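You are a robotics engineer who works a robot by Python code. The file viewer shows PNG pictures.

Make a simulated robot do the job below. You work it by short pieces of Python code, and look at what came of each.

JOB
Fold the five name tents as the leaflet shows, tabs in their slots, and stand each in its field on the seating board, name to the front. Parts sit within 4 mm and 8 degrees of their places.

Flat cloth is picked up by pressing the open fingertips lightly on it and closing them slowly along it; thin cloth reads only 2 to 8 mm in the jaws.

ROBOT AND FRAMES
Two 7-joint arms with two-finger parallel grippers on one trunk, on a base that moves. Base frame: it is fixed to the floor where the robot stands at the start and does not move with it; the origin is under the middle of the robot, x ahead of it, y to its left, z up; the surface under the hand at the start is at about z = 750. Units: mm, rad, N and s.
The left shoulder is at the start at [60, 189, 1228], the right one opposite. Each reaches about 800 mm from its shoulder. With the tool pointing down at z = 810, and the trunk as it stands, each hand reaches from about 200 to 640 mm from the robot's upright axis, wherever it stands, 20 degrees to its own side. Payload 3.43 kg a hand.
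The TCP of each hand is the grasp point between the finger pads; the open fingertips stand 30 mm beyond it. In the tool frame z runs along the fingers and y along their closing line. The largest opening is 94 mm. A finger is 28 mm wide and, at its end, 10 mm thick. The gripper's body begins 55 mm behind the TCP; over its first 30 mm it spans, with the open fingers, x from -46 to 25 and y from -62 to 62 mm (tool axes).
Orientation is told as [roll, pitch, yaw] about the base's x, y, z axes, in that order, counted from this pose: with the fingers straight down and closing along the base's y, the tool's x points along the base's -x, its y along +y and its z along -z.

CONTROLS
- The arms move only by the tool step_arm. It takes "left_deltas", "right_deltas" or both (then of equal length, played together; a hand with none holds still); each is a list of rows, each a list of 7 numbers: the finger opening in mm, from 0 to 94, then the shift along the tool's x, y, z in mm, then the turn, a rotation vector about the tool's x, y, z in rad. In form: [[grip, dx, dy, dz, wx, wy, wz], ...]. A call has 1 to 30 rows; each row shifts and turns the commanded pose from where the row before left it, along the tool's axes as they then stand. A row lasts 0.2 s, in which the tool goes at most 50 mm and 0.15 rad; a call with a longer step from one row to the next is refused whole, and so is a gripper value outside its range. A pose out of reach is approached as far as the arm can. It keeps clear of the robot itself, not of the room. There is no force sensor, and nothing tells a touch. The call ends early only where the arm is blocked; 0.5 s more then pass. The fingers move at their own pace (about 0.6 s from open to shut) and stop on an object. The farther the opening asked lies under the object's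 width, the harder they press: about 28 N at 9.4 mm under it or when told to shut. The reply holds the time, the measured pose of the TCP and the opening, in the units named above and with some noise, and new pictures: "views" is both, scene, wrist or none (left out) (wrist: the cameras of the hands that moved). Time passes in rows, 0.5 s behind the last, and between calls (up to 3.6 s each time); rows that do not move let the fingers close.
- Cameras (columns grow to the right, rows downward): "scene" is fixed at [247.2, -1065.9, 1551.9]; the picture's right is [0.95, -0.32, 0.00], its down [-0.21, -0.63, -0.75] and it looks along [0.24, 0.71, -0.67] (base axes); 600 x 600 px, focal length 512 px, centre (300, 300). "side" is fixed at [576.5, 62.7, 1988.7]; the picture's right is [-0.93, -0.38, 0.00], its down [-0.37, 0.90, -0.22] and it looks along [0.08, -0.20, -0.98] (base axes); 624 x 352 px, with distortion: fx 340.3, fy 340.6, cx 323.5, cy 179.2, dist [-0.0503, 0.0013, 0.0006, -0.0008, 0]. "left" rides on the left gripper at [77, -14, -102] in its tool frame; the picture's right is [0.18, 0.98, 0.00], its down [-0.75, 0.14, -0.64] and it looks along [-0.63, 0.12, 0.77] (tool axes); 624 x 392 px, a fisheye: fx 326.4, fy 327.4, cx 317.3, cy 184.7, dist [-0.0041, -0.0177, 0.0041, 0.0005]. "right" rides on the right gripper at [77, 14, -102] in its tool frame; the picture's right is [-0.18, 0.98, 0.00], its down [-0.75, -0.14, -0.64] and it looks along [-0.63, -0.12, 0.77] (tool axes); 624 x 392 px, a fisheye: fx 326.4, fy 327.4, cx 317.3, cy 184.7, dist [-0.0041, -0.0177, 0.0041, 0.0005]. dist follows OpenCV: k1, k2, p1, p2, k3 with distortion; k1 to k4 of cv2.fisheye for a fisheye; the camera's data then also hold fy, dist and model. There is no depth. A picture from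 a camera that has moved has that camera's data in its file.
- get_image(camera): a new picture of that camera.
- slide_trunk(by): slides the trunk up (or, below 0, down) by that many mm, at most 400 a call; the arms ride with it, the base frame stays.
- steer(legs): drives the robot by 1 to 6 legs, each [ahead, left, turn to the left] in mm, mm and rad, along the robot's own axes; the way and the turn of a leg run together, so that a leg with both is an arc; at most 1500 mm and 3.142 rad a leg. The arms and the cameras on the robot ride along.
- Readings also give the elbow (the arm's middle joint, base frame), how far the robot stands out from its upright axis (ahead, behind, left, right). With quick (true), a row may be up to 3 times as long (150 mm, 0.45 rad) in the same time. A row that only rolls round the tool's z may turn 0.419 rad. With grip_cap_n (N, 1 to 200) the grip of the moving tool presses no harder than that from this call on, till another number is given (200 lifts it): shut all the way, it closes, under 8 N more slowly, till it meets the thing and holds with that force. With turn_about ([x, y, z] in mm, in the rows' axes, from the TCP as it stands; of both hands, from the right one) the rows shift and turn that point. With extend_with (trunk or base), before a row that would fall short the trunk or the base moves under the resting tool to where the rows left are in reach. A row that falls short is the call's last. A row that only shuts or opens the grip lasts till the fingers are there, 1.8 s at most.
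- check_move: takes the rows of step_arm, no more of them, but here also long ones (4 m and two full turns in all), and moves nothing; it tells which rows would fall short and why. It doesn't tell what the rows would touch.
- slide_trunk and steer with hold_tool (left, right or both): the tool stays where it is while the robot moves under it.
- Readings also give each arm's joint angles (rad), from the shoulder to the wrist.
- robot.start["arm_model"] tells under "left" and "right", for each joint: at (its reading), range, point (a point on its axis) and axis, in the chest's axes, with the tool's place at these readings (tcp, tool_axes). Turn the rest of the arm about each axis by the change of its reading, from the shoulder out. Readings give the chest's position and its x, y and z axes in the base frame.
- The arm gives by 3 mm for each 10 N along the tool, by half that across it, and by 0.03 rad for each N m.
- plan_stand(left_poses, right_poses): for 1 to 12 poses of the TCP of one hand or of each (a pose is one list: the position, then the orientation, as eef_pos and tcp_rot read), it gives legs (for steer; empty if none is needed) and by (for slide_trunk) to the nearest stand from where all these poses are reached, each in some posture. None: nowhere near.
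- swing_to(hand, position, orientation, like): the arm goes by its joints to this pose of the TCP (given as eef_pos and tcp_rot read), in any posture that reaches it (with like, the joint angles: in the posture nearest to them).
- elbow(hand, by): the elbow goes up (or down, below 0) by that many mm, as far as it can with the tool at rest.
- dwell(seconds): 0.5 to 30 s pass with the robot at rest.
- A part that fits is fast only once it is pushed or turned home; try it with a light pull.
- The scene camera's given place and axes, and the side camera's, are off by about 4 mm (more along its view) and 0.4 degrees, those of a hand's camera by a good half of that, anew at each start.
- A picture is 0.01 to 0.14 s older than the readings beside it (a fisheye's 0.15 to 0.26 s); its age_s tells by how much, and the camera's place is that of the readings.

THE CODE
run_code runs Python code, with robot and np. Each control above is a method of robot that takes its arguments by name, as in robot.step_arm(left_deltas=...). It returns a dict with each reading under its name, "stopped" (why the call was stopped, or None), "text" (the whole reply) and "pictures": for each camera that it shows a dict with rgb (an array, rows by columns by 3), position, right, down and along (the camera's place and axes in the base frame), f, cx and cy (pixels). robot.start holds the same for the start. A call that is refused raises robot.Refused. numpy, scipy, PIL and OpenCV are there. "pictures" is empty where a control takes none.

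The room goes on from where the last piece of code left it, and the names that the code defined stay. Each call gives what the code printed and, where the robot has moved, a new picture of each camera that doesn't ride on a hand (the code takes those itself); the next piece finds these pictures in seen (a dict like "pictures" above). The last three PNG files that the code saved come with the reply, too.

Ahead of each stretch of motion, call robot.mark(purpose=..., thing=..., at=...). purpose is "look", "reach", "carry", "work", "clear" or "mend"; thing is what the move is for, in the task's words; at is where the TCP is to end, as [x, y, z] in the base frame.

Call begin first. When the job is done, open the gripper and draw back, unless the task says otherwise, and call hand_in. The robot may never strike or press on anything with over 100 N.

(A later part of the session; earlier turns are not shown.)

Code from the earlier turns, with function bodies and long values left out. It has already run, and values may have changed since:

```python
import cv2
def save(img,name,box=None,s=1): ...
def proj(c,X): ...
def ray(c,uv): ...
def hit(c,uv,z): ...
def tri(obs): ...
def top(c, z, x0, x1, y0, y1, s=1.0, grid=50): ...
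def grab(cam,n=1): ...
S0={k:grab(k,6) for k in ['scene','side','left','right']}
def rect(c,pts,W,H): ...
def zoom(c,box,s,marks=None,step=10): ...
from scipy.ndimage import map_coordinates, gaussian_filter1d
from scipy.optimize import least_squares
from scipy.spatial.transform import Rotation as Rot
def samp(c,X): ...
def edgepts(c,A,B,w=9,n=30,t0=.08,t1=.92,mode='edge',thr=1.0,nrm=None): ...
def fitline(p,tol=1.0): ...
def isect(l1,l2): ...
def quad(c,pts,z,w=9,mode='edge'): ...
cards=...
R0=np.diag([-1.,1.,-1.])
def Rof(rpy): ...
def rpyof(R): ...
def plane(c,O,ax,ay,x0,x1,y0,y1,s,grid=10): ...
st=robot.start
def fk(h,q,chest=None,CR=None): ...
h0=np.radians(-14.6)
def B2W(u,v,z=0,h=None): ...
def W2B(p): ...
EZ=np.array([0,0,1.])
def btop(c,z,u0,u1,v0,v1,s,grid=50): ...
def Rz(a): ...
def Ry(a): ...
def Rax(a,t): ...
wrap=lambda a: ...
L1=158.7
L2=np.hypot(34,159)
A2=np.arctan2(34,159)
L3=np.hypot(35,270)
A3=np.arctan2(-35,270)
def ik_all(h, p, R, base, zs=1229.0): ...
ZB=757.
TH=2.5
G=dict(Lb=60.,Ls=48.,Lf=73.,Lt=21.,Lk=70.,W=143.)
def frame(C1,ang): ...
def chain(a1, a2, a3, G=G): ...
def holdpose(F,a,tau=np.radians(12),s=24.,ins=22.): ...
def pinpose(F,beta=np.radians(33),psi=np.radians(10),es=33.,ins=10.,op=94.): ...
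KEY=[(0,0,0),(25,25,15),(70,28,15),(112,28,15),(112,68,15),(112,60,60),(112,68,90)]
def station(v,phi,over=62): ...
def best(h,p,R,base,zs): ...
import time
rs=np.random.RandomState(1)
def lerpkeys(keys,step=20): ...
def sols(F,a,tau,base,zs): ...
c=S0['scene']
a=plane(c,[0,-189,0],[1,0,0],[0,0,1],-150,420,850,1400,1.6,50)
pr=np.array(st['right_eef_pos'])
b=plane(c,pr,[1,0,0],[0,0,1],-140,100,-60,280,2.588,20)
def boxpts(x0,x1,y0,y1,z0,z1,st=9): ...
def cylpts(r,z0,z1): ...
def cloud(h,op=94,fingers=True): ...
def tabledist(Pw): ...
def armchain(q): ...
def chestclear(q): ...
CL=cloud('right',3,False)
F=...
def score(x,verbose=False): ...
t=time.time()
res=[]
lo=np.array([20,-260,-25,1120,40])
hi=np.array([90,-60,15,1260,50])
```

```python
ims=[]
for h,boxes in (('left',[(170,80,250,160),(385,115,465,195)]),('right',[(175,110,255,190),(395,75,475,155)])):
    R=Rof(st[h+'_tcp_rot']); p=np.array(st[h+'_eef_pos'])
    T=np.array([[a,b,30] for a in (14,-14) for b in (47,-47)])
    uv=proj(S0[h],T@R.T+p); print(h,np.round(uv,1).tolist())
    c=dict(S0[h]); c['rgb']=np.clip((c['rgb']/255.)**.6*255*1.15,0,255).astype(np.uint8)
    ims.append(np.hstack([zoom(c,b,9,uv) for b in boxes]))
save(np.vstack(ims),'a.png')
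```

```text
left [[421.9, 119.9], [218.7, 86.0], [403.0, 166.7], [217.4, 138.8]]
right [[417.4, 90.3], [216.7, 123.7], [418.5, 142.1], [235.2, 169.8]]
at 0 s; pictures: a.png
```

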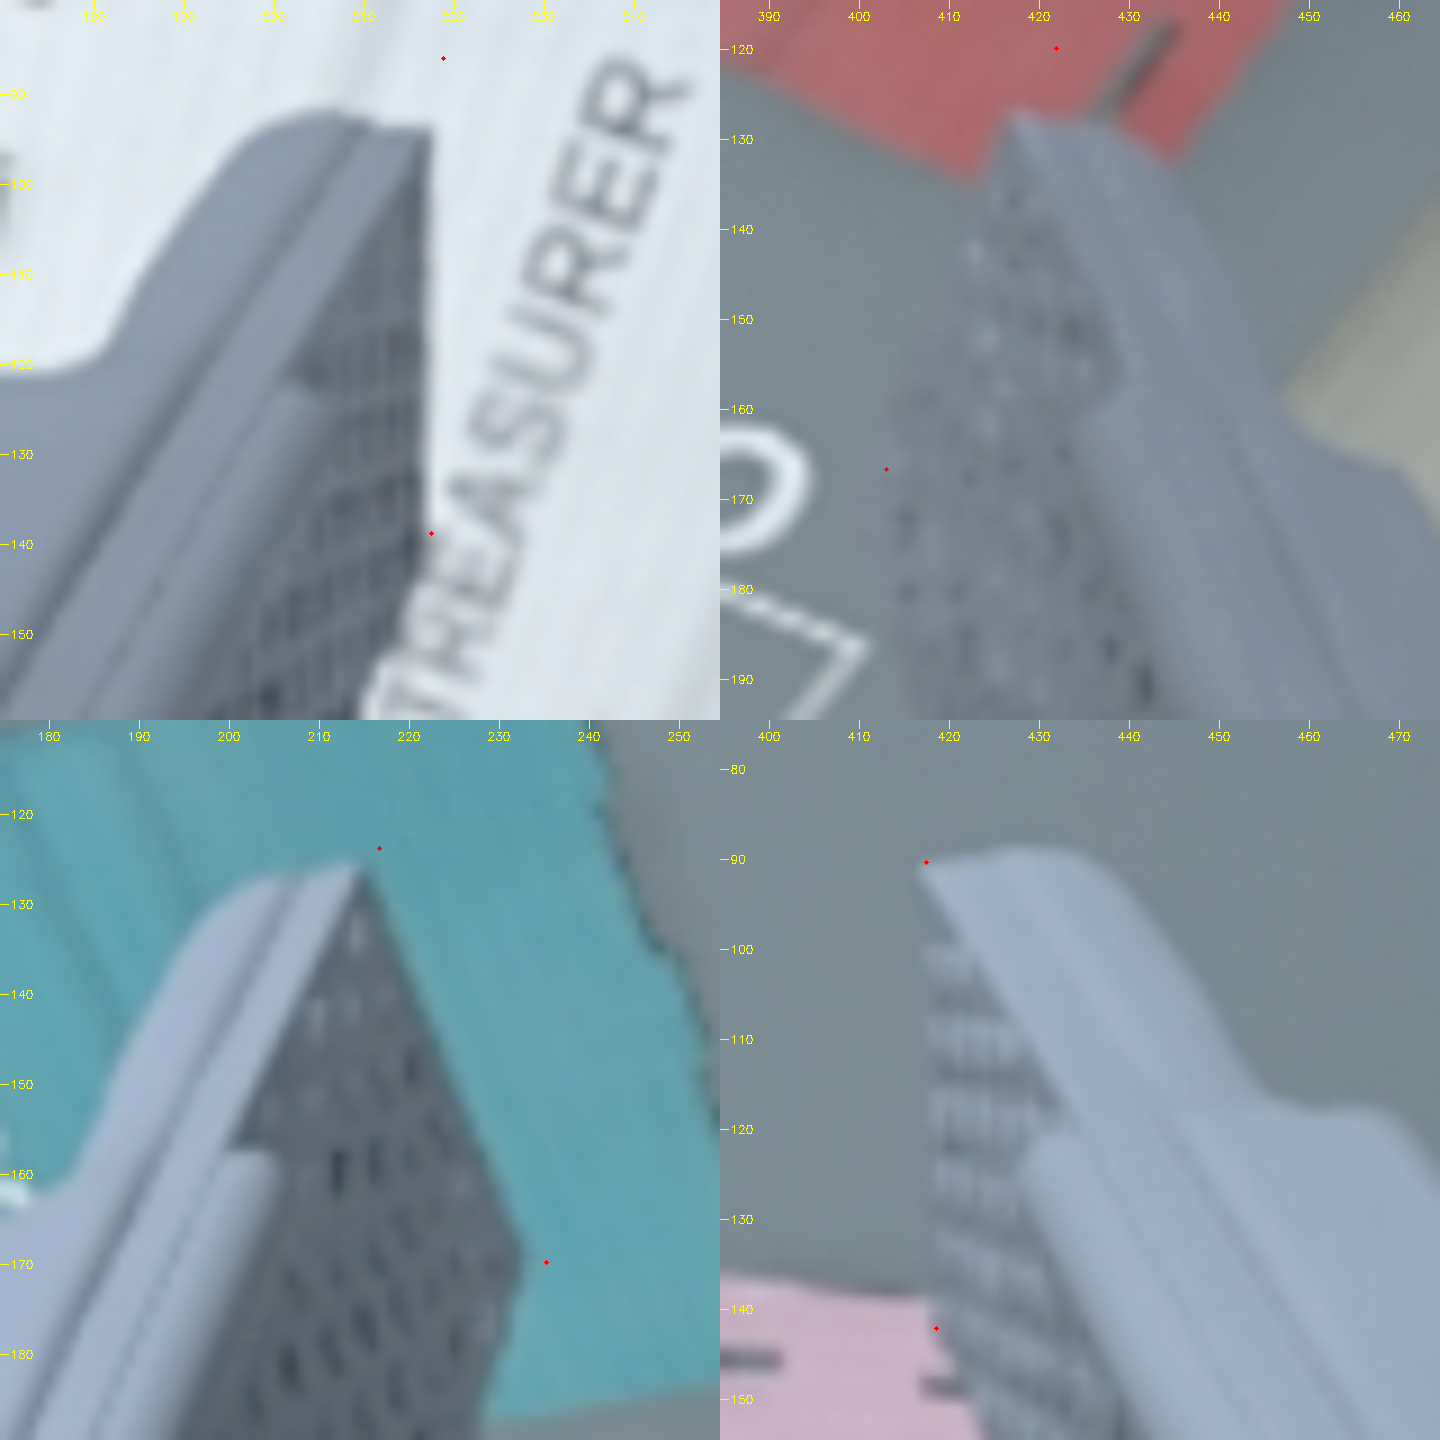

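```python
CORR={k:np.zeros(6) for k in S0}
def fix(c,cam,corr=None):
    k=CORR[cam] if corr is None else corr
    A=np.array([c['right'],c['down'],c['along']]).T; U,_,Vt=np.linalg.svd(A); A=U@Vt
    o=dict(c); o['position']=np.asarray(c['position'])+A@k[:3]; B=A@Rot.from_rotvec(k[3:]).as_matrix()
    o['right'],o['down'],o['along']=B.T; return o
def rays(c,uv):
    uv=np.asarray(uv,float); u=(uv[:,0]-c['cx'])/c['f']; v=(uv[:,1]-c['cy'])/c.get('fy',c['f']); m=c.get('model')
    if m=='fisheye':
        td=np.hypot(u,v); k=c['dist']; th=td.copy()
        for i in range(15): th=td/(1+k[0]*th**2+k[1]*th**4+k[2]*th**6+k[3]*th**8)
        s=np.sin(th)/np.maximum(td,1e-9); d=np.c_[u*s,v*s,np.cos(th)]
    else:
        if m=='radial':
            k1,k2,p1,p2,k3=c['dist']; u0,v0=u,v
            for i in range(15):
                r2=u*u+v*v; q=1+k1*r2+k2*r2**2+k3*r2**3
                u,v=(u0-2*p1*u*v-p2*(r2+2*u*u))/q,(v0-p1*(r2+2*v*v)-2*p2*u*v)/q
        d=np.c_[u,v,np.ones_like(u)]
    return d/np.linalg.norm(d,axis=1)[:,None]   # camera frame
def findline(c,A,B,mode,w=4.,sp=5.,thr=4.,chk=None):
    # search in pixels across the projected segment
    n=max(3,int(np.linalg.norm(B-A)/sp)); ts=np.linspace(.07,.93,n); X=A+ts[:,None]*(B-A)
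    vis=((X-c['position'])@c['along'])>.3*np.linalg.norm(X-c['position'],axis=1)
    p=proj(c,X); t=proj(c,X+(B-A)*1e-3)-p; t/=np.linalg.norm(t,axis=1)[:,None]; nr=np.c_[-t[:,1],t[:,0]]
    ss=np.arange(-w-2,w+2.01,.25); P_=p[:,None]+ss[None,:,None]*nr[:,None]; H,W=c['rgb'].shape[:2]
    ok=vis&((P_[...,0]>1)&(P_[...,0]<W-2)&(P_[...,1]>1)&(P_[...,1]<H-2)).all(1)
    if not ok.any(): return np.zeros((0,2))
    V=0
    for o in (-1,0,1):
        Pq=(P_+o*t[:,None]).astype(np.float32); V=V+cv2.remap(c['rgb'].astype(np.float32),Pq[...,0],Pq[...,1],cv2.INTER_CUBIC)/3
    out=[]
    for i in np.where(ok)[0]:
        if mode=='edge': g=np.linalg.norm(gaussian_filter1d(V[i],2,axis=0,order=1,mode='nearest'),axis=1)*4
        else: g=gaussian_filter1d(V[i].mean(1),4,order=2,mode='nearest')*16*(-1 if mode=='bright' else 1)
        j=8+g[8:-8].argmax()
        if g[j]<thr or j in (8,len(g)-9): continue
        if chk is not None and not chk(V[i,max(j-9,0)],V[i,min(j+9,len(g)-1)],V[i,j]): continue
        lo=hi=j
        while lo>0 and g[lo-1]>.6*g[j]: lo-=1
        while hi<len(g)-1 and g[hi+1]>.6*g[j]: hi+=1
        wt=g[lo:hi+1]-.6*g[j]; out.append(p[i]+nr[i]*(ss[lo:hi+1]@wt/wt.sum()))
    return np.array(out).reshape(-1,2)
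def lineres(c,D,A,B):
    n=np.cross(A-c['position'],B-c['position']); n/=np.linalg.norm(n)
    return D@np.array([c['right']@n,c['down']@n,c['along']@n])*c['f']
def isboard(v): return v.max()<125 and v[0]<v[1]+1 and v[0]<v[2] and v[0]>.62*v[2] and abs(v[1]-v[2])<.16*v[2]
chk_field=lambda a,b,m: isboard(a) and isboard(b)
chk_card=lambda a,b,m: isboard(a)!=isboard(b)
# model: board params, card params
BP=dict(u=635.,v=-73.,h=h0,pitch=183.,fw=153.,fd=70.,z=757.)
def fieldc(i,bp=None):
    bp=bp or BP; c0=B2W(bp['u'],bp['v'],bp['z']); return c0+B2W(0,(2-i)*bp['pitch'],0,bp['h'])
def fieldsegs(bp):
    S=[]
    for i in range(5):
        c0=fieldc(i,bp); q=[c0+B2W(a*bp['fd']/2,b*bp['fw']/2,0,bp['h']) for a,b in ((1,1),(1,-1),(-1,-1),(-1,1))]
        S+=[(q[k],q[(k+1)%4],'bright') for k in range(4)]
    return S
def cardsegs(cp,G,zb,campos):
    e=np.array([np.cos(cp[2]),np.sin(cp[2]),0]); d=np.array([-e[1],e[0],0]); C=np.array([cp[0],cp[1],zb+G['th']]); w=G['W']/2
    a=G['Lb']; b=-(G['Lf']+G['Lt']+G['Lk']); S=[]
    def E(p,q,n):
        dz=EZ*(-G['th']*.5 if (campos-p)@n>0 else 0); S.append((p+dz,q+dz,'edge'))
    E(C+a*e+w*d,C+a*e-w*d,e); E(C+a*e+w*d,C+b*e+w*d,d); E(C+a*e-w*d,C+b*e-w*d,-d)
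    for s0,s1 in ((.17,.49),(-.17,-.49)): E(C+b*e+s0*w*d,C+b*e+s1*w*d,-e)
    for s in (0,-G['Lf'],-G['Lf']-G['Lt']): S.append((C+s*e+w*d,C+s*e-w*d,'dark'))
    for k in (-1,0,1): S.append((C+G['Ls']*e+(k*G['W']/3-9)*d-EZ*G['th']/2,C+G['Ls']*e+(k*G['W']/3+9)*d-EZ*G['th']/2,'slot'))
    return S
G['th']=2.5
CP={}
for n,pts in cards.items():
    q=np.array(pts,float); a=(q[0]+q[1])/2; b=(q[2]+q[3])/2; e=(a-b)/np.linalg.norm(a-b); CP[n]=np.r_[a-61*e,np.arctan2(e[1],e[0])]
TIP=np.array([[14,47,30],[14,-47,30],[-14,47,30],[-14,-47,30]],float)
TIPUV={'left':np.array([(416.5,126.5),(217.5,93.8),(400.5,170),(217,142)]),'right':np.array([(416.5,90.5),(214.5,125.3),(417.7,139.5),(232.7,168.5)])}
SHOTS=[(k,S0[k],list(CP)) for k in S0]   # camera, picture, card instances in it
BK=['u','v','h','pitch','fw','fd','z']; GK=['Lb','Ls','Lf','Lt','Lk','W']
TIPPOSE={h:(S0[h],np.array(st[h+'_eef_pos']),Rof(st[h+'_tcp_rot'])) for h in ('left','right')}
EXTRA=[]
def segfind(c,A,B,mode,w):
    if mode=='bright': return findline(c,A,B,mode,w,6,3,chk_field)
    if mode=='edge': return findline(c,A,B,mode,w,6,4,chk_card)
    if mode=='dark': return findline(c,A,B,mode,min(w,5),6,.5)
    return findline(c,A,B,'dark',min(w,5),4,3)
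def bundle(w=4,zprior=(757,6),verbose=True):
    obs=[]
    for si,(cam,c,names) in enumerate(SHOTS):
        cf=fix(c,cam)
        for n in [None]+names:
            S=fieldsegs(BP) if n is None else cardsegs(CP[n],G,BP['z'],cf['position'])
            for k,(A,B,mode) in enumerate(S):
                uv=segfind(cf,A,B,mode,w)
                if len(uv)>=3: obs.append((si,n,k,rays(c,uv),uv,mode))
    names=list(CP); cams=list(CORR)
    x0=np.r_[[BP[k] for k in BK],[G[k] for k in GK],np.concatenate([CP[n] for n in names]),np.concatenate([CORR[k] for k in cams])]
    def unpack(x):
        bp=dict(zip(BK,x[:7])); g=dict(G); g.update(zip(GK,x[7:13])); cp={n:x[13+3*i:16+3*i] for i,n in enumerate(names)}; o=13+3*len(names)
        return bp,g,cp,{k:x[o+6*i:o+6+6*i] for i,k in enumerate(cams)}
    def res(x):
        bp,g,cp,co=unpack(x); cf=[fix(c,cam,co[cam]) for cam,c,_ in SHOTS]; FS=fieldsegs(bp); r=[]; cache={}
        for si,n,k,D,uv,mode in obs:
            if n is None: A,B,_=FS[k]
            else:
                if (si,n) not in cache: cache[si,n]=cardsegs(cp[n],g,bp['z'],cf[si]['position'])
                A,B,_=cache[si,n][k]
            e_=lineres(cf[si],D,A,B)/.5; r.append(np.sign(e_)*np.sqrt(np.log1p(e_**2))*(.6 if mode=='bright' else .4))
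        for k in cams:
            s=(4,.007) if k in ('scene','side') else (2.3,.004); r.append(co[k]/np.r_[s[0],s[0],s[0]*1.5,s[1],s[1],s[1]])
        for h,(c,p,R) in TIPPOSE.items(): r.append(((proj(fix(c,h,co[h]),TIP@R.T+p)-TIPUV[h])/np.array([[.8],[.8],[1.6],[1.6]])).ravel())
        for cam,c,X,uv,sg in EXTRA: r.append((proj(fix(c,cam,co[cam]),X)-uv).ravel()/sg)
        r.append([(bp['z']-zprior[0])/zprior[1]])
        return np.concatenate(r)
    sc=np.r_[1,1,.005,1,1,1,1,np.ones(6),np.tile([1,1,.01],len(names)),np.tile([1,1,1,.002,.002,.002],4)]
    s=least_squares(res,x0,x_scale=sc,max_nfev=15); bp,g,cp,co=unpack(s.x)
    BP.update(bp); G.update(g); CP.update(cp); CORR.update(co)
    if verbose:
        print('n',len(s.fun),'cost',round(s.cost,1),{k:round(float(v),3 if k=='h' else 1) for k,v in BP.items()},{k:round(float(v),1) for k,v in G.items()})
        for k in cams: print(k,np.round(co[k][:3],1),np.round(np.degrees(co[k][3:]),2))
    return obs
for h in ('left','right'):
    c,p,R=TIPPOSE[h]
    CORR[h]=least_squares(lambda k:np.r_[(proj(fix(c,h,k),TIP@R.T+p)-TIPUV[h]).ravel(),k/np.r_[2.3,2.3,3.5,.004,.004,.004]],np.zeros(6)).x; print(CORR[h])
t=time.time()
for w in (6,4,3): obs=bundle(w); print(time.time()-t)
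```

```text
[ 1.28030924 -1.95723121 -3.4439489   0.00008826 -0.00013836 -0.00021062]
[ 0.69641675 -0.06552223  0.70305037 -0.00117477  0.00040848  0.00205923]
n 3185 cost 172.6 {'u': 636.3, 'v': -69.5, 'h': -0.256, 'pitch': 184.8, 'fw': 152.6, 'fd': 69.9, 'z': 757.6} {'Lb': 61.4, 'Ls': 47.4, 'Lf': 75.0, 'Lt': 22.0, 'Lk': 68.2, 'W': 143.8, 'th': 2.5}
scene [ 3.7  0.3 -6.5] [ 0.2  -0.09 -0.07]
side [-0.4  0.8  2.4] [-0.   -0.16 -0.06]
left [ 2.4 -1.9 -3.7] [ 0.14 -0.33 -0.14]
right [ 0.9 -1.1  0.6] [-0.31 -0.09  0.24]
17.258389711380005
n 3293 cost 115.7 {'u': 636.4, 'v': -69.5, 'h': -0.256, 'pitch': 184.8, 'fw': 152.6, 'fd': 69.9, 'z': 757.6} {'Lb': 61.5, 'Ls': 47.4, 'Lf': 75.0, 'Lt': 22.0, 'Lk': 68.2, 'W': 143.8, 'th': 2.5}
scene [ 4.1  0.5 -6.8] [ 0.21 -0.1  -0.05]
side [-0.4  0.9  2.2] [ 0.   -0.16 -0.06]
left [ 2.5 -2.  -3.7] [ 0.12 -0.34 -0.13]
right [ 1.  -1.1  0.6] [-0.31 -0.1   0.24]
31.344162464141846
n 3365 cost 88.5 {'u': 636.5, 'v': -69.5, 'h': -0.256, 'pitch': 184.9, 'fw': 152.7, 'fd': 69.9, 'z': 757.5} {'Lb': 61.6, 'Ls': 47.4, 'Lf': 75.0, 'Lt': 22.0, 'Lk': 68.2, 'W': 143.8, 'th': 2.5}
scene [ 4.7  0.9 -7.1] [ 0.22 -0.13 -0.02]
side [-0.5  1.   1.9] [ 0.01 -0.16 -0.05]
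left [ 2.5 -2.  -3.7] [ 0.1  -0.34 -0.13]
right [ 1.  -1.1  0.6] [-0.31 -0.11  0.24]
43.669066190719604
at 0 s; pictures: none, as the robot has not moved
```

```python
h0=BP['h']; EU=B2W(1,0); EV=B2W(0,1); ZB=BP['z']
LAST={'r':st}; CMD={}; GRIP={'left':94.,'right':94.}; LOG=[]
def meas(h,r=None):
    r=r or LAST['r']; return np.array(r[h+'_eef_pos'],float),Rof(r[h+'_tcp_rot'])
def sync(*hs):
    for h in hs or ('left','right'): CMD[h]=meas(h)
def note(r):
    LAST['r']=r; LOG.append({k:v for k,v in r.items() if k!='pictures'})
    if r.get('stopped'): print('STOPPED',r['stopped'])
    return r
def base():
    b=LAST['r']['robot x, y, heading']; return b
def status(hs=('left','right')):
    r=LAST['r']
    for h in hs:
        p,R=meas(h); pc,Rc=CMD[h]
        print(h,'uvz',np.round(W2B(p),1),'dev',np.round(W2B(p-pc),1),'rot dev',np.round(W2B(Rot.from_matrix(R@Rc.T).as_rotvec())*1000,0),'w',r[h+'_width'],'q',np.round(r[h+'_joint angles'],2))
    b=base(); print('t',r['time'],'base',np.round(W2B([b[0],b[1],0])[:2]),round(np.degrees(b[2]-h0),1),'chest z',r['chest position'][2])
def leg(u,v,hd):
    b=base(); t=B2W(u,v); dl=Rz(b[2]).T@(t-np.array([b[0],b[1],0])); th=wrap(h0+np.radians(hd)-b[2])
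    M=np.eye(2) if abs(th)<1e-4 else np.array([[np.sin(th),np.cos(th)-1],[1-np.cos(th),np.sin(th)]])/th
    a=np.linalg.solve(M,dl[:2]); return [float(a[0]),float(a[1]),float(th)]
def torows(h,path):
    p,R=CMD[h]; out=[]
    for q,Q_,g in path:
        out.append([float(g)]+[float(x) for x in R.T@(q-p)]+[float(x) for x in Rot.from_matrix(R.T@Q_).as_rotvec()]); p,R=q,Q_
    return out
def play(left=None,right=None,**kw):
    ps={h:list(p) for h,p in (('left',left),('right',right)) if p}
    n=max(len(p) for p in ps.values())
    for h in ps: ps[h]+=[ps[h][-1]]*(n-len(ps[h]))
    for i in range(0,n,30):
        r=note(robot.step_arm(**{h+'_deltas':torows(h,p[i:i+30]) for h,p in ps.items()},**kw))
        for h,p in ps.items(): q=p[i:i+30][-1]; CMD[h]=(q[0],q[1]); GRIP[h]=q[2]
        if r.get('stopped'): print(r['text']); break
    return r
def check(h,path):
    rows=torows(h,path); return robot.check_move(**{h+'_deltas':rows[:30]})['text']
from scipy.spatial.transform import Slerp
def seg(a,b,vmax=40.,wmax=.13,g=None,ease=True,n=None):
    (p0,Ra),(p1,Rb)=a[:2],b[:2]; rv=Rot.from_matrix(Rb@Ra.T).as_rotvec(); k=1.45 if ease else 1
    n=n or max(1,int(np.ceil(k*max(np.linalg.norm(p1-p0)/vmax,np.linalg.norm(rv)/wmax))))
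    ts=(np.arange(n)+1)/n
    if ease: ts=.15*ts+.85*(3*ts**2-2*ts**3)
    return [(p0+t*(p1-p0),Rot.from_rotvec(rv*t).as_matrix()@Ra,g) for t in ts]
def curve(poses,g,vmax=42.,wmax=.135,blend=.5,acc=3):
    # flowing path through corner-cut waypoints; g: grip or (start,end)
    D=[poses[0][:2]]
    for a,b in zip(poses[:-1],poses[1:]):
        n=max(2,int(np.ceil(max(np.linalg.norm(b[0]-a[0])/vmax,Rot.from_matrix(b[1]@a[1].T).magnitude()/wmax)*20))); D+=[x[:2] for x in seg(a,b,ease=False,n=n)]
    Pp=np.array([x[0] for x in D]); Qq=Rot.from_matrix([x[1] for x in D]).as_quat()
    for i in range(1,len(Qq)):
        if Qq[i]@Qq[i-1]<0: Qq[i]*=-1
    if blend and len(poses)>2:
        m=int(blend*20*3)+1; sm=lambda A:gaussian_filter1d(np.vstack([2*A[0]-A[np.minimum(np.arange(m,0,-1),len(A)-1)],A,2*A[-1]-A[np.maximum(len(A)-2-np.arange(m),0)]]),blend*20,axis=0,truncate=3)[m:-m]
        Pp=sm(Pp); Qq=sm(Qq)
    RR=Rot.from_quat(Qq); cost=np.r_[0,np.cumsum(np.maximum(np.linalg.norm(np.diff(Pp,axis=0),axis=1)/vmax,(RR[1:]*RR[:-1].inv()).magnitude()/wmax)+1e-9)]
    n=1
    while True:
        w=np.minimum(1,np.minimum(np.arange(n)+1,n-np.arange(n))/acc)
        if w.sum()>=cost[-1]: break
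        n+=1
    s=np.cumsum(w)/w.sum()*cost[-1]; s=np.minimum(s,cost[-1]); Rs=Slerp(cost,RR)(s).as_matrix()
    gs=np.full(n,g,float) if np.isscalar(g) else np.interp(np.arange(n)+1,[0,n],g)
    out=[(np.array([np.interp(s[i],cost,Pp[:,k]) for k in range(3)]),Rs[i],gs[i]) for i in range(n)]
    out[-1]=(np.array(poses[-1][0],float),poses[-1][1],gs[-1]); return out
def down(yaw): return Rz(h0+np.radians(yaw))@R0     # yaw 0: closing along v, camera towards the robot
def up(P_,dz): return (P_[0]+EZ*dz,P_[1])
robot.mark(purpose='reach',thing='the flat name tents',at=B2W(527,193,800).tolist())
r=note(robot.steer(legs=[leg(50,-30,-4)])); print(r['text'])
r=note(robot.slide_trunk(by=-70)); sync(); status()
for h in ('left','right'):
    c=grab(h,3); p,R=meas(h); print(h,np.round(R.T@(c['position']-p),2),np.round(R.T@c['along'],4))
    SHOTS.append((h,c,['SECRETARY','SPEAKER','CHAIR','TREASURER','MEMBER'])); save(c['rgb'],h+'.png',None,2)
```

```text
time: 2.0
left_eef_pos: [521.7, -138.4, 1006.1]
left_tcp_rot: [0.002, 0.002, -0.315]
left_width: 94.1
left_joint angles: [-0.302, 0.688, 0.318, 1.484, -0.002, 0.653, 0.304]
left_elbow: [366.1, -29.1, 1404.6]
right_eef_pos: [244.3, -402.0, 1033.8]
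right_tcp_rot: [0.001, 0.001, -0.314]
right_width: 93.9
right_joint angles: [0.358, 0.028, 0.698, 2.072, 0.002, 0.344, -0.36]
right_elbow: [145.6, -326.3, 1480.5]
trunk travel left (down, up): [-800.0, 190.0]
robot x, y, heading: [44.1, -40.9, -0.317]
stands out: [538.0, 240.0, 270.0, 342.0]
chest position: [43.1, -42.2, 1227.4]
chest axes: [[0.9506, -0.3105, -0.0015], [0.3105, 0.9506, 0.0006], [0.0013, -0.0011, 1.0]]
left uvz [540.6  -1.2 936.8] dev [0. 0. 0.] rot dev [0. 0. 0.] w 94.1 q [-0.3   0.69  0.32  1.48  0.    0.65  0.3 ]
right uvz [ 338.4 -327.   963.9] dev [0. 0. 0.] rot dev [0. 0. 0.] w 93.9 q [ 0.36  0.02  0.7   2.07  0.    0.35 -0.36]
t 3.4 base [ 53. -28.] -3.5 chest z 1157.7
left [  77.21  -14.26 -102.67] [-0.6319  0.1162  0.7663]
right [  76.77   14.42 -103.01] [-0.6298 -0.1193  0.7676]
at 3 s; pictures: scene, side, left.png, right.png
```

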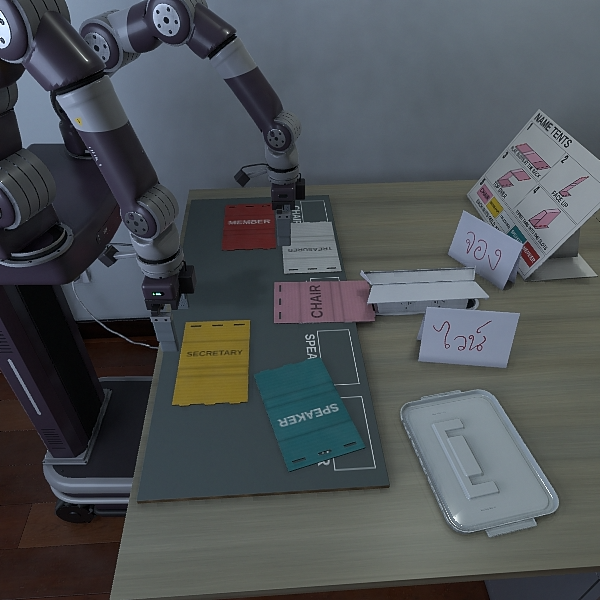

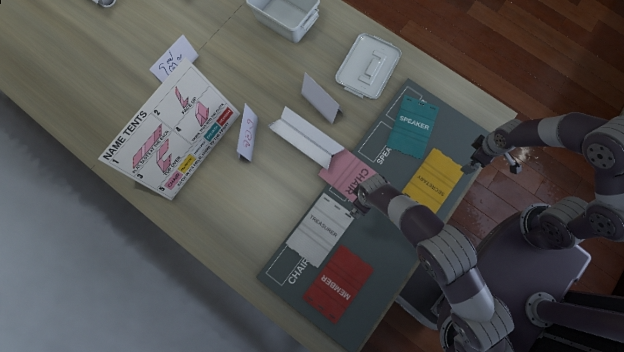

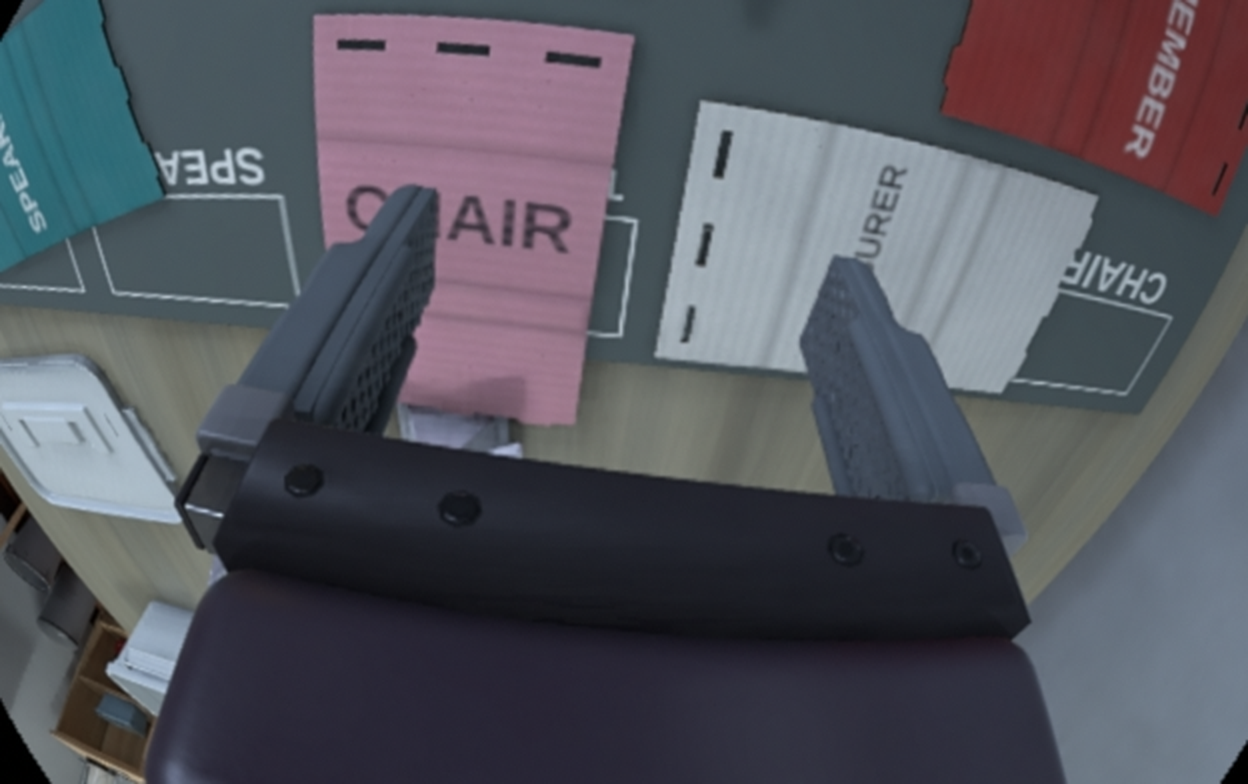

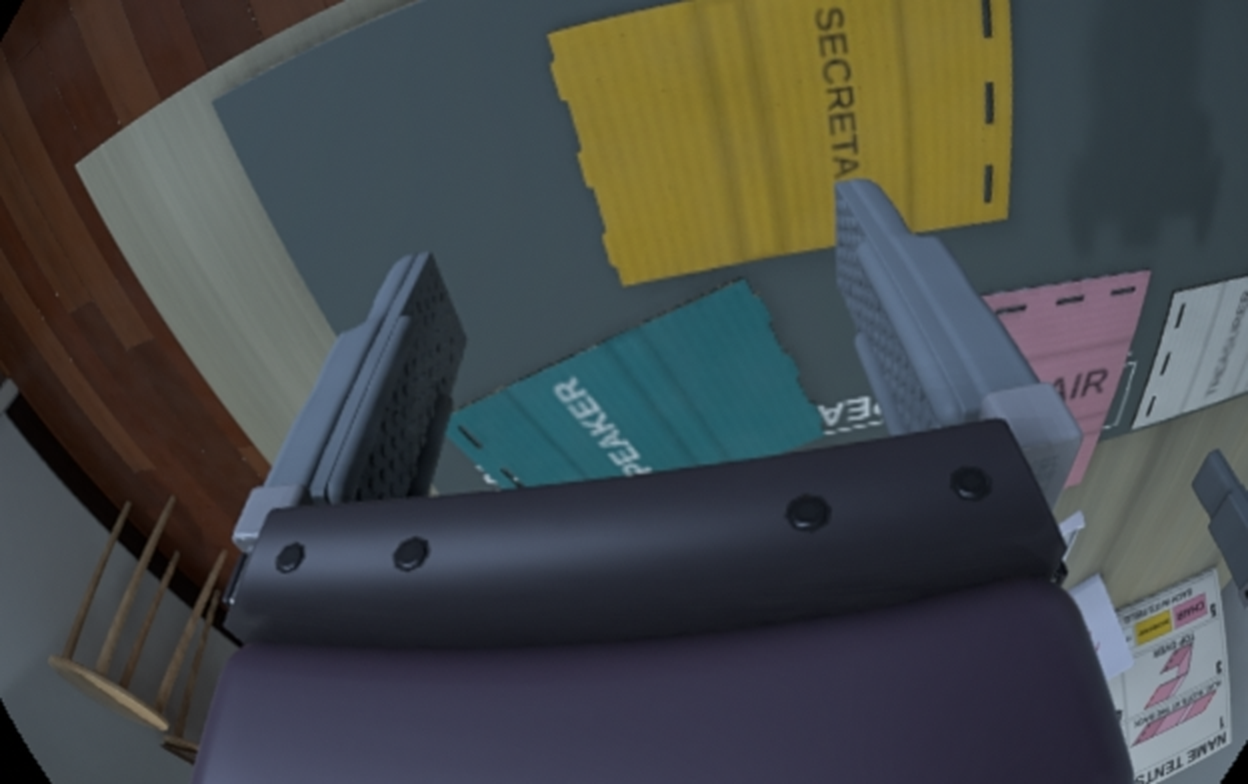

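```python
def nominal(h):
    s=1 if h=='left' else -1
    al=np.array([-.6312,.1175*s,.7666]); rt=np.array([.183*s,.9831,0]); al/=np.linalg.norm(al); rt-=al*(al@rt); rt/=np.linalg.norm(rt)
    return np.array([77,-14*s,-102.]),np.array([rt,np.cross(al,rt),al]).T
def wristcam(c,h,p,R,corr=None):
    t,A=nominal(h); o=dict(c); o['position']=p+R@t; o['right'],o['down'],o['along']=(R@A).T
    return fix(o,h,corr)
def fused(h,c,r=None):
    p,R=meas(h,r); t,A=nominal(h); Ac=np.array([c['right'],c['down'],c['along']]).T
    Rm=Rot.from_matrix([R,Ac@A.T]).mean().as_matrix(); return (p+c['position']-Rm@t)/2,Rm
def shot(cam,n=3):
    c=grab(cam,n); c['cam']=cam
    if cam in ('left','right'): c['tool']=fused(cam,c); c['dk']=np.zeros(6); c['cmd']=CMD[cam]
    return c
def cal(c,corr=None,dk=None):
    cam=c['cam']
    if 'tool' not in c: return fix(c,cam,corr)
    dk=c['dk'] if dk is None else dk; p,R=c['tool']; p=p+dk[:3]; R=Rot.from_rotvec(dk[3:]).as_matrix()@R
    o=wristcam(c,cam,p,R,corr); o['tp']=(p,R); return o
for i,(cam,c,nm) in enumerate(SHOTS):
    c['cam']=cam
    if cam in ('left','right'): c['tool']=fused(cam,c,st if i<4 else LAST['r']); c['dk']=np.zeros(6)
def condense(c,uv,tol=.7):
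    D=rays(c,uv); n=len(D)
    if n<3: return None
    best=None; rs_=np.random.RandomState(0)
    for k in range(min(40,n*2)):
        i,j=rs_.choice(n,2,replace=False); nn=np.cross(D[i],D[j]); nn/=np.linalg.norm(nn)+1e-12; m=np.abs(D@nn)*c['f']<tol
        if best is None or m.sum()>best.sum(): best=m
    if best.sum()<3 or best.sum()<.45*n: return None
    E=D[best]; nn=np.linalg.svd(E)[2][2]; E=E-np.outer(E@nn,nn); m=E.mean(0); tdir=np.cross(nn,m); tdir/=np.linalg.norm(tdir); sd=(E@tdir).std()
    O=np.array([m+sd*tdir,m-sd*tdir]); return O/np.linalg.norm(O,axis=1)[:,None],np.sqrt(min(best.sum(),12)/12)
def bundle(w=4,verbose=True):
    obs=[]
    for si,(cam,c,names) in enumerate(SHOTS):
        cf=cal(c)
        for n in [None]+names:
            S=fieldsegs(BP) if n is None else cardsegs(CP[n],G,BP['z'],cf['position'])
            for k,(A,B,mode) in enumerate(S):
                o=condense(c,segfind(cf,A,B,mode,w))
                if o: obs.append((si,n,k,o[0],o[1]/{'bright':.25,'edge':.45,'dark':.5,'slot':.4}[mode]))
    names=sorted({n for _,_,ns in SHOTS for n in ns}); cams=list(CORR); ws=[i for i,s in enumerate(SHOTS) if 'tool' in s[1]]
    x0=np.r_[[BP[k] for k in BK],[G[k] for k in GK],np.concatenate([CP[n] for n in names]),np.concatenate([CORR[k] for k in cams]),np.concatenate([SHOTS[i][1]['dk'] for i in ws])]
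    o1=13+3*len(names); o2=o1+24
    def unpack(x):
        bp=dict(zip(BK,x[:7])); g=dict(G); g.update(zip(GK,x[7:13]))
        return bp,g,{n:x[13+3*i:16+3*i] for i,n in enumerate(names)},{k:x[o1+6*i:o1+6+6*i] for i,k in enumerate(cams)},{k:x[o2+6*i:o2+6+6*i] for i,k in enumerate(ws)}
    SI=np.array([o[0] for o in obs]); DD=np.array([o[3] for o in obs]); WW=np.array([o[4]*SHOTS[o[0]][1]['f'] for o in obs])
    def res(x):
        bp,g,cp,co,dk=unpack(x); cf=[cal(c,co[cam],dk.get(i)) for i,(cam,c,_) in enumerate(SHOTS)]; FS=fieldsegs(bp); cache={}; AB=[]
        for si,n,k,_,_ in obs:
            if n is not None and (si,n) not in cache: cache[si,n]=cardsegs(cp[n],g,bp['z'],cf[si]['position'])
            AB.append((FS if n is None else cache[si,n])[k][:2])
        AB=np.array(AB); PP=np.array([c['position'] for c in cf])[SI]; AA=np.array([[c['right'],c['down'],c['along']] for c in cf])[SI]
        nn=np.cross(AB[:,0]-PP,AB[:,1]-PP); nn/=np.linalg.norm(nn,axis=1)[:,None]
        e_=(np.einsum('nkj,nj->nk',DD,np.einsum('nij,nj->ni',AA,nn))*WW[:,None]).ravel(); r=[np.sign(e_)*np.sqrt(4*np.log1p(e_**2/4))]
        for k in cams:
            s=(4,.007) if k in ('scene','side') else (2.3,.004); r.append(co[k]/np.r_[s[0],s[0],s[0]*1.5,s[1],s[1],s[1]])
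        for i in ws: r.append(dk[i]/np.r_[.7,.7,.7,.0012,.0012,.0012])
        for h in ('left','right'): r.append(((proj(wristcam(S0[h],h,np.zeros(3),np.eye(3),co[h]),TIP)-TIPUV[h])/np.array([[.8],[.8],[1.6],[1.6]])).ravel())
        return np.concatenate(r)
    k6=[1,1,1,.002,.002,.002]
    s=least_squares(res,x0,x_scale=np.r_[1,1,.005,1,1,1,1,np.ones(6),np.tile([1,1,.01],len(names)),np.tile(k6,4+len(ws))],max_nfev=10); bp,g,cp,co,dk=unpack(s.x)
    BP.update(bp); G.update(g); CP.update(cp); CORR.update(co)
    for i in ws: SHOTS[i][1]['dk']=dk[i]
    if verbose:
        sd=np.sqrt(np.diag(np.linalg.pinv(s.jac.T@s.jac)))
        print('n',len(s.fun),'cost',round(s.cost,1),{k:round(float(v),4 if k=='h' else 1) for k,v in BP.items()},'sd z',round(sd[6],2),{k:round(float(v),1) for k,v in G.items()})
        for k in cams: print(k,np.round(co[k][:3],1),np.round(np.degrees(co[k][3:]),2))
        print([np.round(dk[i][:3],1).tolist() for i in ws])
CORR['left']=np.zeros(6); t=time.time()
bundle(6,False); bundle(4); print(time.time()-t)
def cardinfo(n): return np.round(W2B([CP[n][0],CP[n][1],0])[:2],1),round(np.degrees(wrap(CP[n][2]-h0)),1)
for n in CP: print(n,cardinfo(n))
```

```text
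n 642 cost 142.2 {'u': 637.8, 'v': -69.6, 'h': -0.2559, 'pitch': 185.0, 'fw': 153.1, 'fd': 70.1, 'z': 757.9} sd z 0.97 {'Lb': 61.6, 'Ls': 47.5, 'Lf': 75.1, 'Lt': 21.9, 'Lk': 68.3, 'W': 143.9, 'th': 2.5}
scene [ 4.2  0.8 -9.4] [ 0.21 -0.05 -0.1 ]
side [-1.   1.5  0.9] [ 0.08 -0.17 -0.04]
left [ 1.9 -0.9 -1.7] [-0.06 -0.37 -0.12]
right [ 0.3 -1.2  1.1] [-0.38 -0.12  0.27]
[[-0.4, -0.1, 0.0], [0.2, -0.1, 0.4], [-0.0, -0.2, 0.0], [0.2, 0.4, -0.5]]
13.279090166091919
SECRETARY (array([ 381.7, -195.7]), np.float64(89.2))
SPEAKER (array([ 576.1, -436.5]), np.float64(-74.8))
CHAIR (array([572.1, -79.4]), np.float64(177.8))
TREASURER (array([610.7,  89.2]), np.float64(-90.0))
MEMBER (array([449.8, 305.6]), np.float64(89.8))
at 3 s; pictures: none, as the robot has not moved
```

```python
h0=BP['h']; EU=B2W(1,0); EV=B2W(0,1); ZB=BP['z']
for h in ('left','right'): CMD[h]=(SHOTS[4 if h=='left' else 5][1]['tool'][0],down(-3.4))
def cardframe(n): return frame([CP[n][0],CP[n][1],ZB+TH/2],CP[n][2])
def presspose(F,es=22.,flip=False,z=None,dd=0.):
    C1,e,d=F; x=e if flip else -e; p=C1+es*e+dd*d; p[2]=ZB+TH+30 if z is None else z
    return p,np.array([x,np.cross(-EZ,x),-EZ]).T
PL=(B2W(530,193,ZB+TH+30),down(-90)); PR=presspose(cardframe('SECRETARY'))
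pl=curve([CMD['left'],up(PL,45),up(PL,18)],94); pr_=curve([CMD['right'],up(PR,45),up(PR,18)],94)
print(len(pl),len(pr_),check('left',pl),check('right',pr_))
robot.mark(purpose='reach',thing='SECRETARY card, and the TREASURER and MEMBER cards',at=PR[0].tolist())
play(pl,pr_); status()
for h in ('left','right'):
    c=shot(h); SHOTS.append((h,c,['SECRETARY','SPEAKER','CHAIR','TREASURER','MEMBER'])); save(c['rgb'],h+'.png',None,2)
bundle(6,False); bundle(4)
```

```text
14 15 every row is in reach every row is in reach
left uvz [528.4 193.6 809.9] dev [-1.6  0.6  1.5] rot dev [-2. -0.  1.] w 94.1 q [ 0.15  0.9   0.42  1.5   0.01  0.33 -1.67]
right uvz [ 381.2 -171.7  807.8] dev [-0.9  1.9 -0.6] rot dev [-0. -2. -2.] w 93.9 q [-0.23  0.51  0.91  1.69 -0.04  0.03 -1.35]
t 7.5 base [ 53. -28.] -3.5 chest z 1153.7
n 708 cost 178.0 {'u': 635.3, 'v': -69.4, 'h': -0.2553, 'pitch': 184.3, 'fw': 152.4, 'fd': 69.7, 'z': 759.5} sd z 0.6 {'Lb': 61.5, 'Ls': 47.4, 'Lf': 74.8, 'Lt': 22.0, 'Lk': 68.1, 'W': 143.3, 'th': 2.5}
scene [ 3.2  0.5 -5.2] [ 0.26 -0.1  -0.11]
side [-0.4  1.8  3.8] [ 0.04 -0.1  -0.09]
left [ 2.  -0.4 -2.4] [ 0.12 -0.34 -0.12]
right [ 0.3 -0.9  0.6] [-0.26 -0.09  0.21]
[[-0.9, -0.3, 0.2], [0.1, 0.3, 0.6], [-0.8, -0.1, 0.2], [0.3, 0.9, -0.1], [0.8, -0.1, -0.4], [0.5, -0.7, -0.4]]
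at 7 s; pictures: scene, side, left.png, right.png
```

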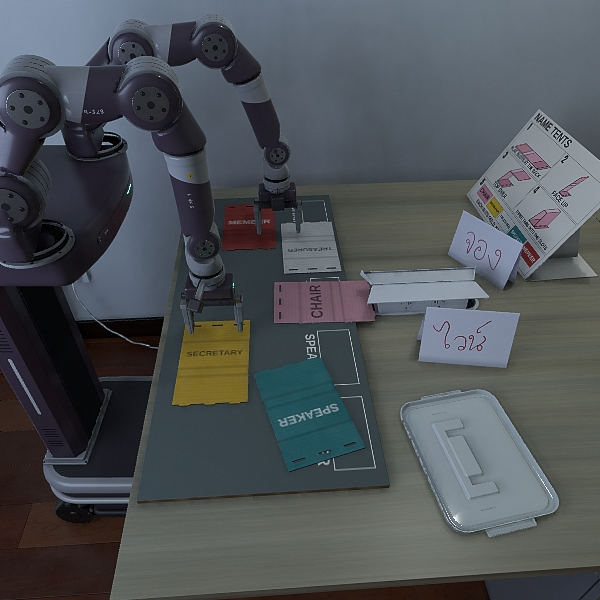

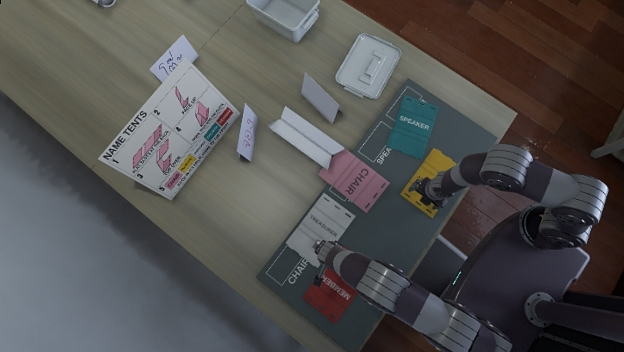

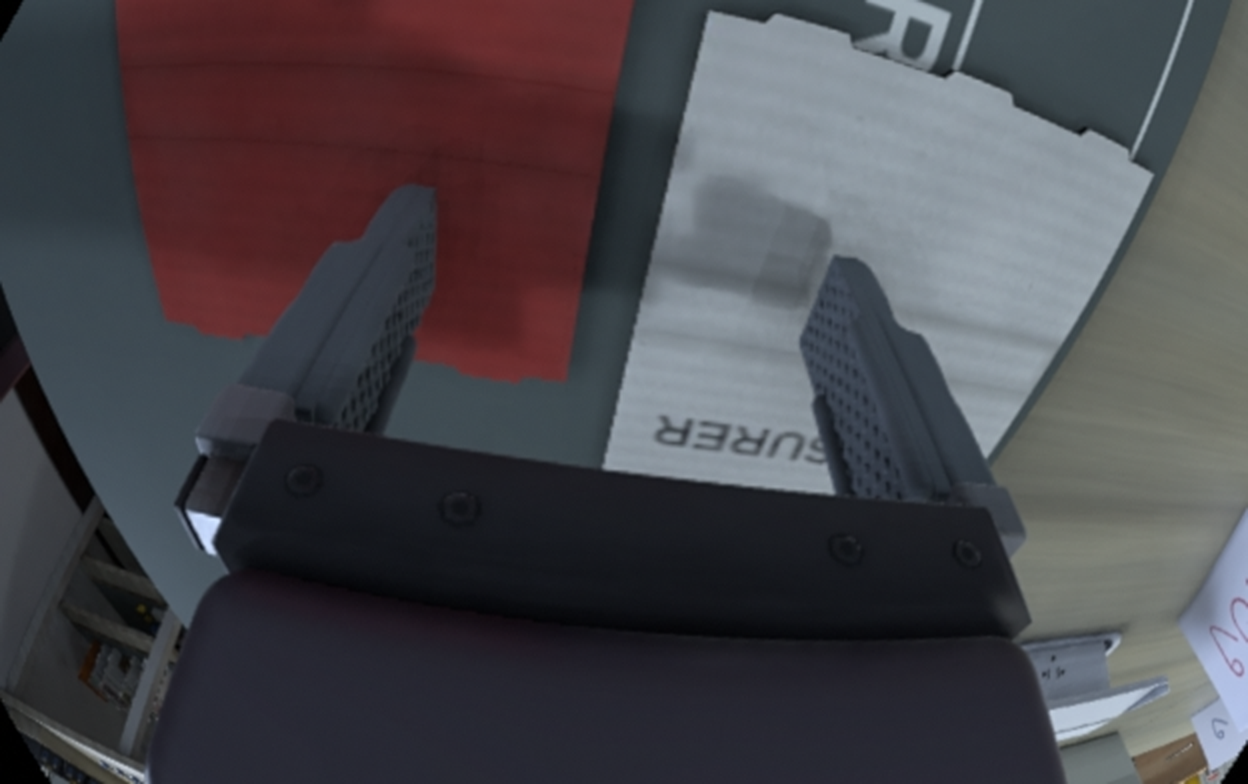

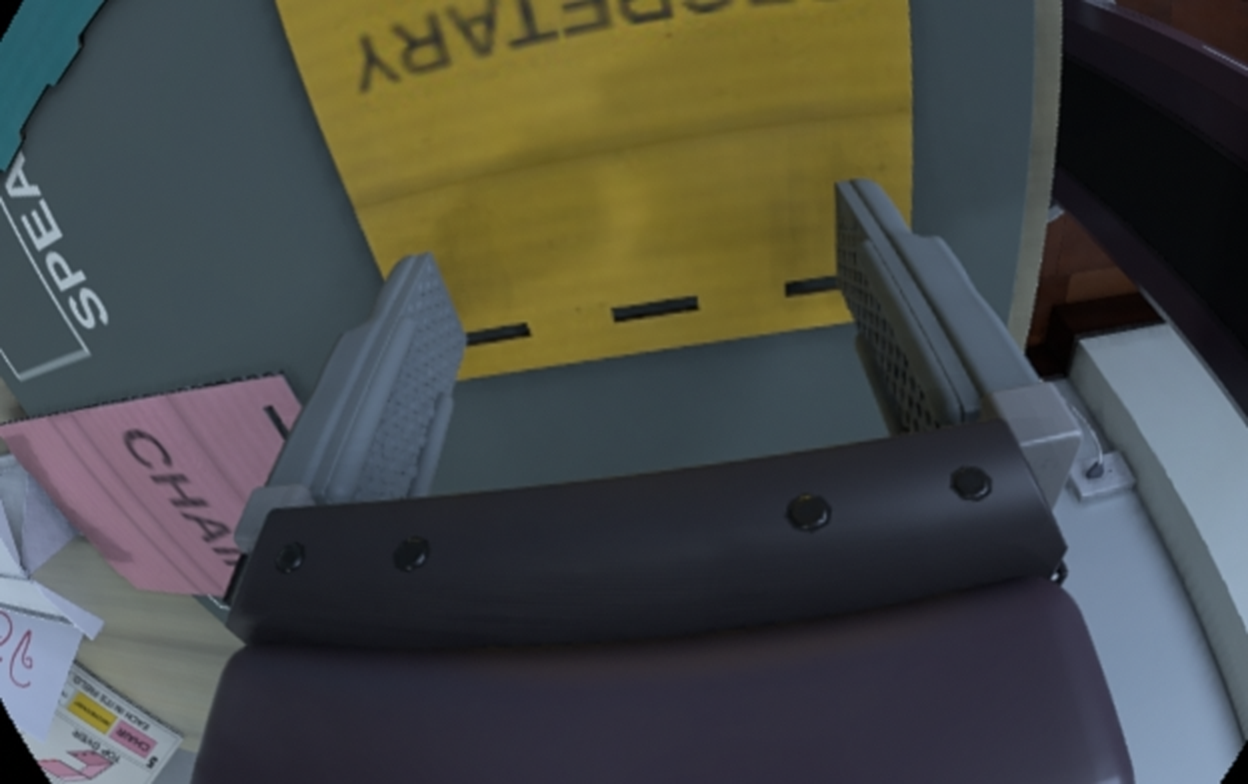

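```python
h0=BP['h']; EU=B2W(1,0); EV=B2W(0,1); ZB=BP['z']
cr=cal(SHOTS[-1][1]); cl=cal(SHOTS[-2][1])
def gam(im,g=.7): return np.clip((im/255.)**g*255,0,255).astype(np.uint8)
C1,e,d=cardframe('SECRETARY')
a=plane(cr,C1+EZ*TH/2,-d,e,-80,80,-15,70,9)
C1,e,d=cardframe('TREASURER')
b=plane(cl,C1+EZ*TH/2,-d,e,-80,80,-178,-140,9)
save(gam(np.vstack([a,b])),'a.png')
save(gam(np.hstack([zoom(cr,(295,138,360,168),11),zoom(cl,(460,25,525,55),11)])),'b.png')
for k in (0,1):
    c=cal(SHOTS[k][1]); 
    for u,z in ((258,ZB-6),(272,ZB)):
        l=fitline(W2B(edgepts(c,B2W(u,-520,z),B2W(u,-20 if k==0 else 380,z),w=6,n=60))); print(SHOTS[k][0],u,l)
for u,z in ((258,ZB-6),(272,ZB)): print(fitline(W2B(edgepts(cr,B2W(u,-240,z),B2W(u,-120,z),w=6,n=40))))
```

```text
scene 258 (array([ 257.24164301, -267.66803039]), array([-0.00054094,  0.99999985]), np.int64(58))
scene 272 (array([ 271.99360343, -270.        ]), array([-0.00110759,  0.99999939]), np.int64(60))
side 258 (array([256.23098435, -36.68474576]), array([0.0012048 , 0.99999927]), np.int64(40))
side 272 (array([270.4253193 , -56.41762712]), array([-0.00896376,  0.99995982]), np.int64(25))
(array([ 258.75715856, -175.38461538]), array([-0.00040187,  0.99999992]), np.int64(35))
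(array([ 272.05962806, -174.83076923]), array([-0.00103448,  0.99999946]), np.int64(36))
at 7 s; pictures: a.png, b.png
```

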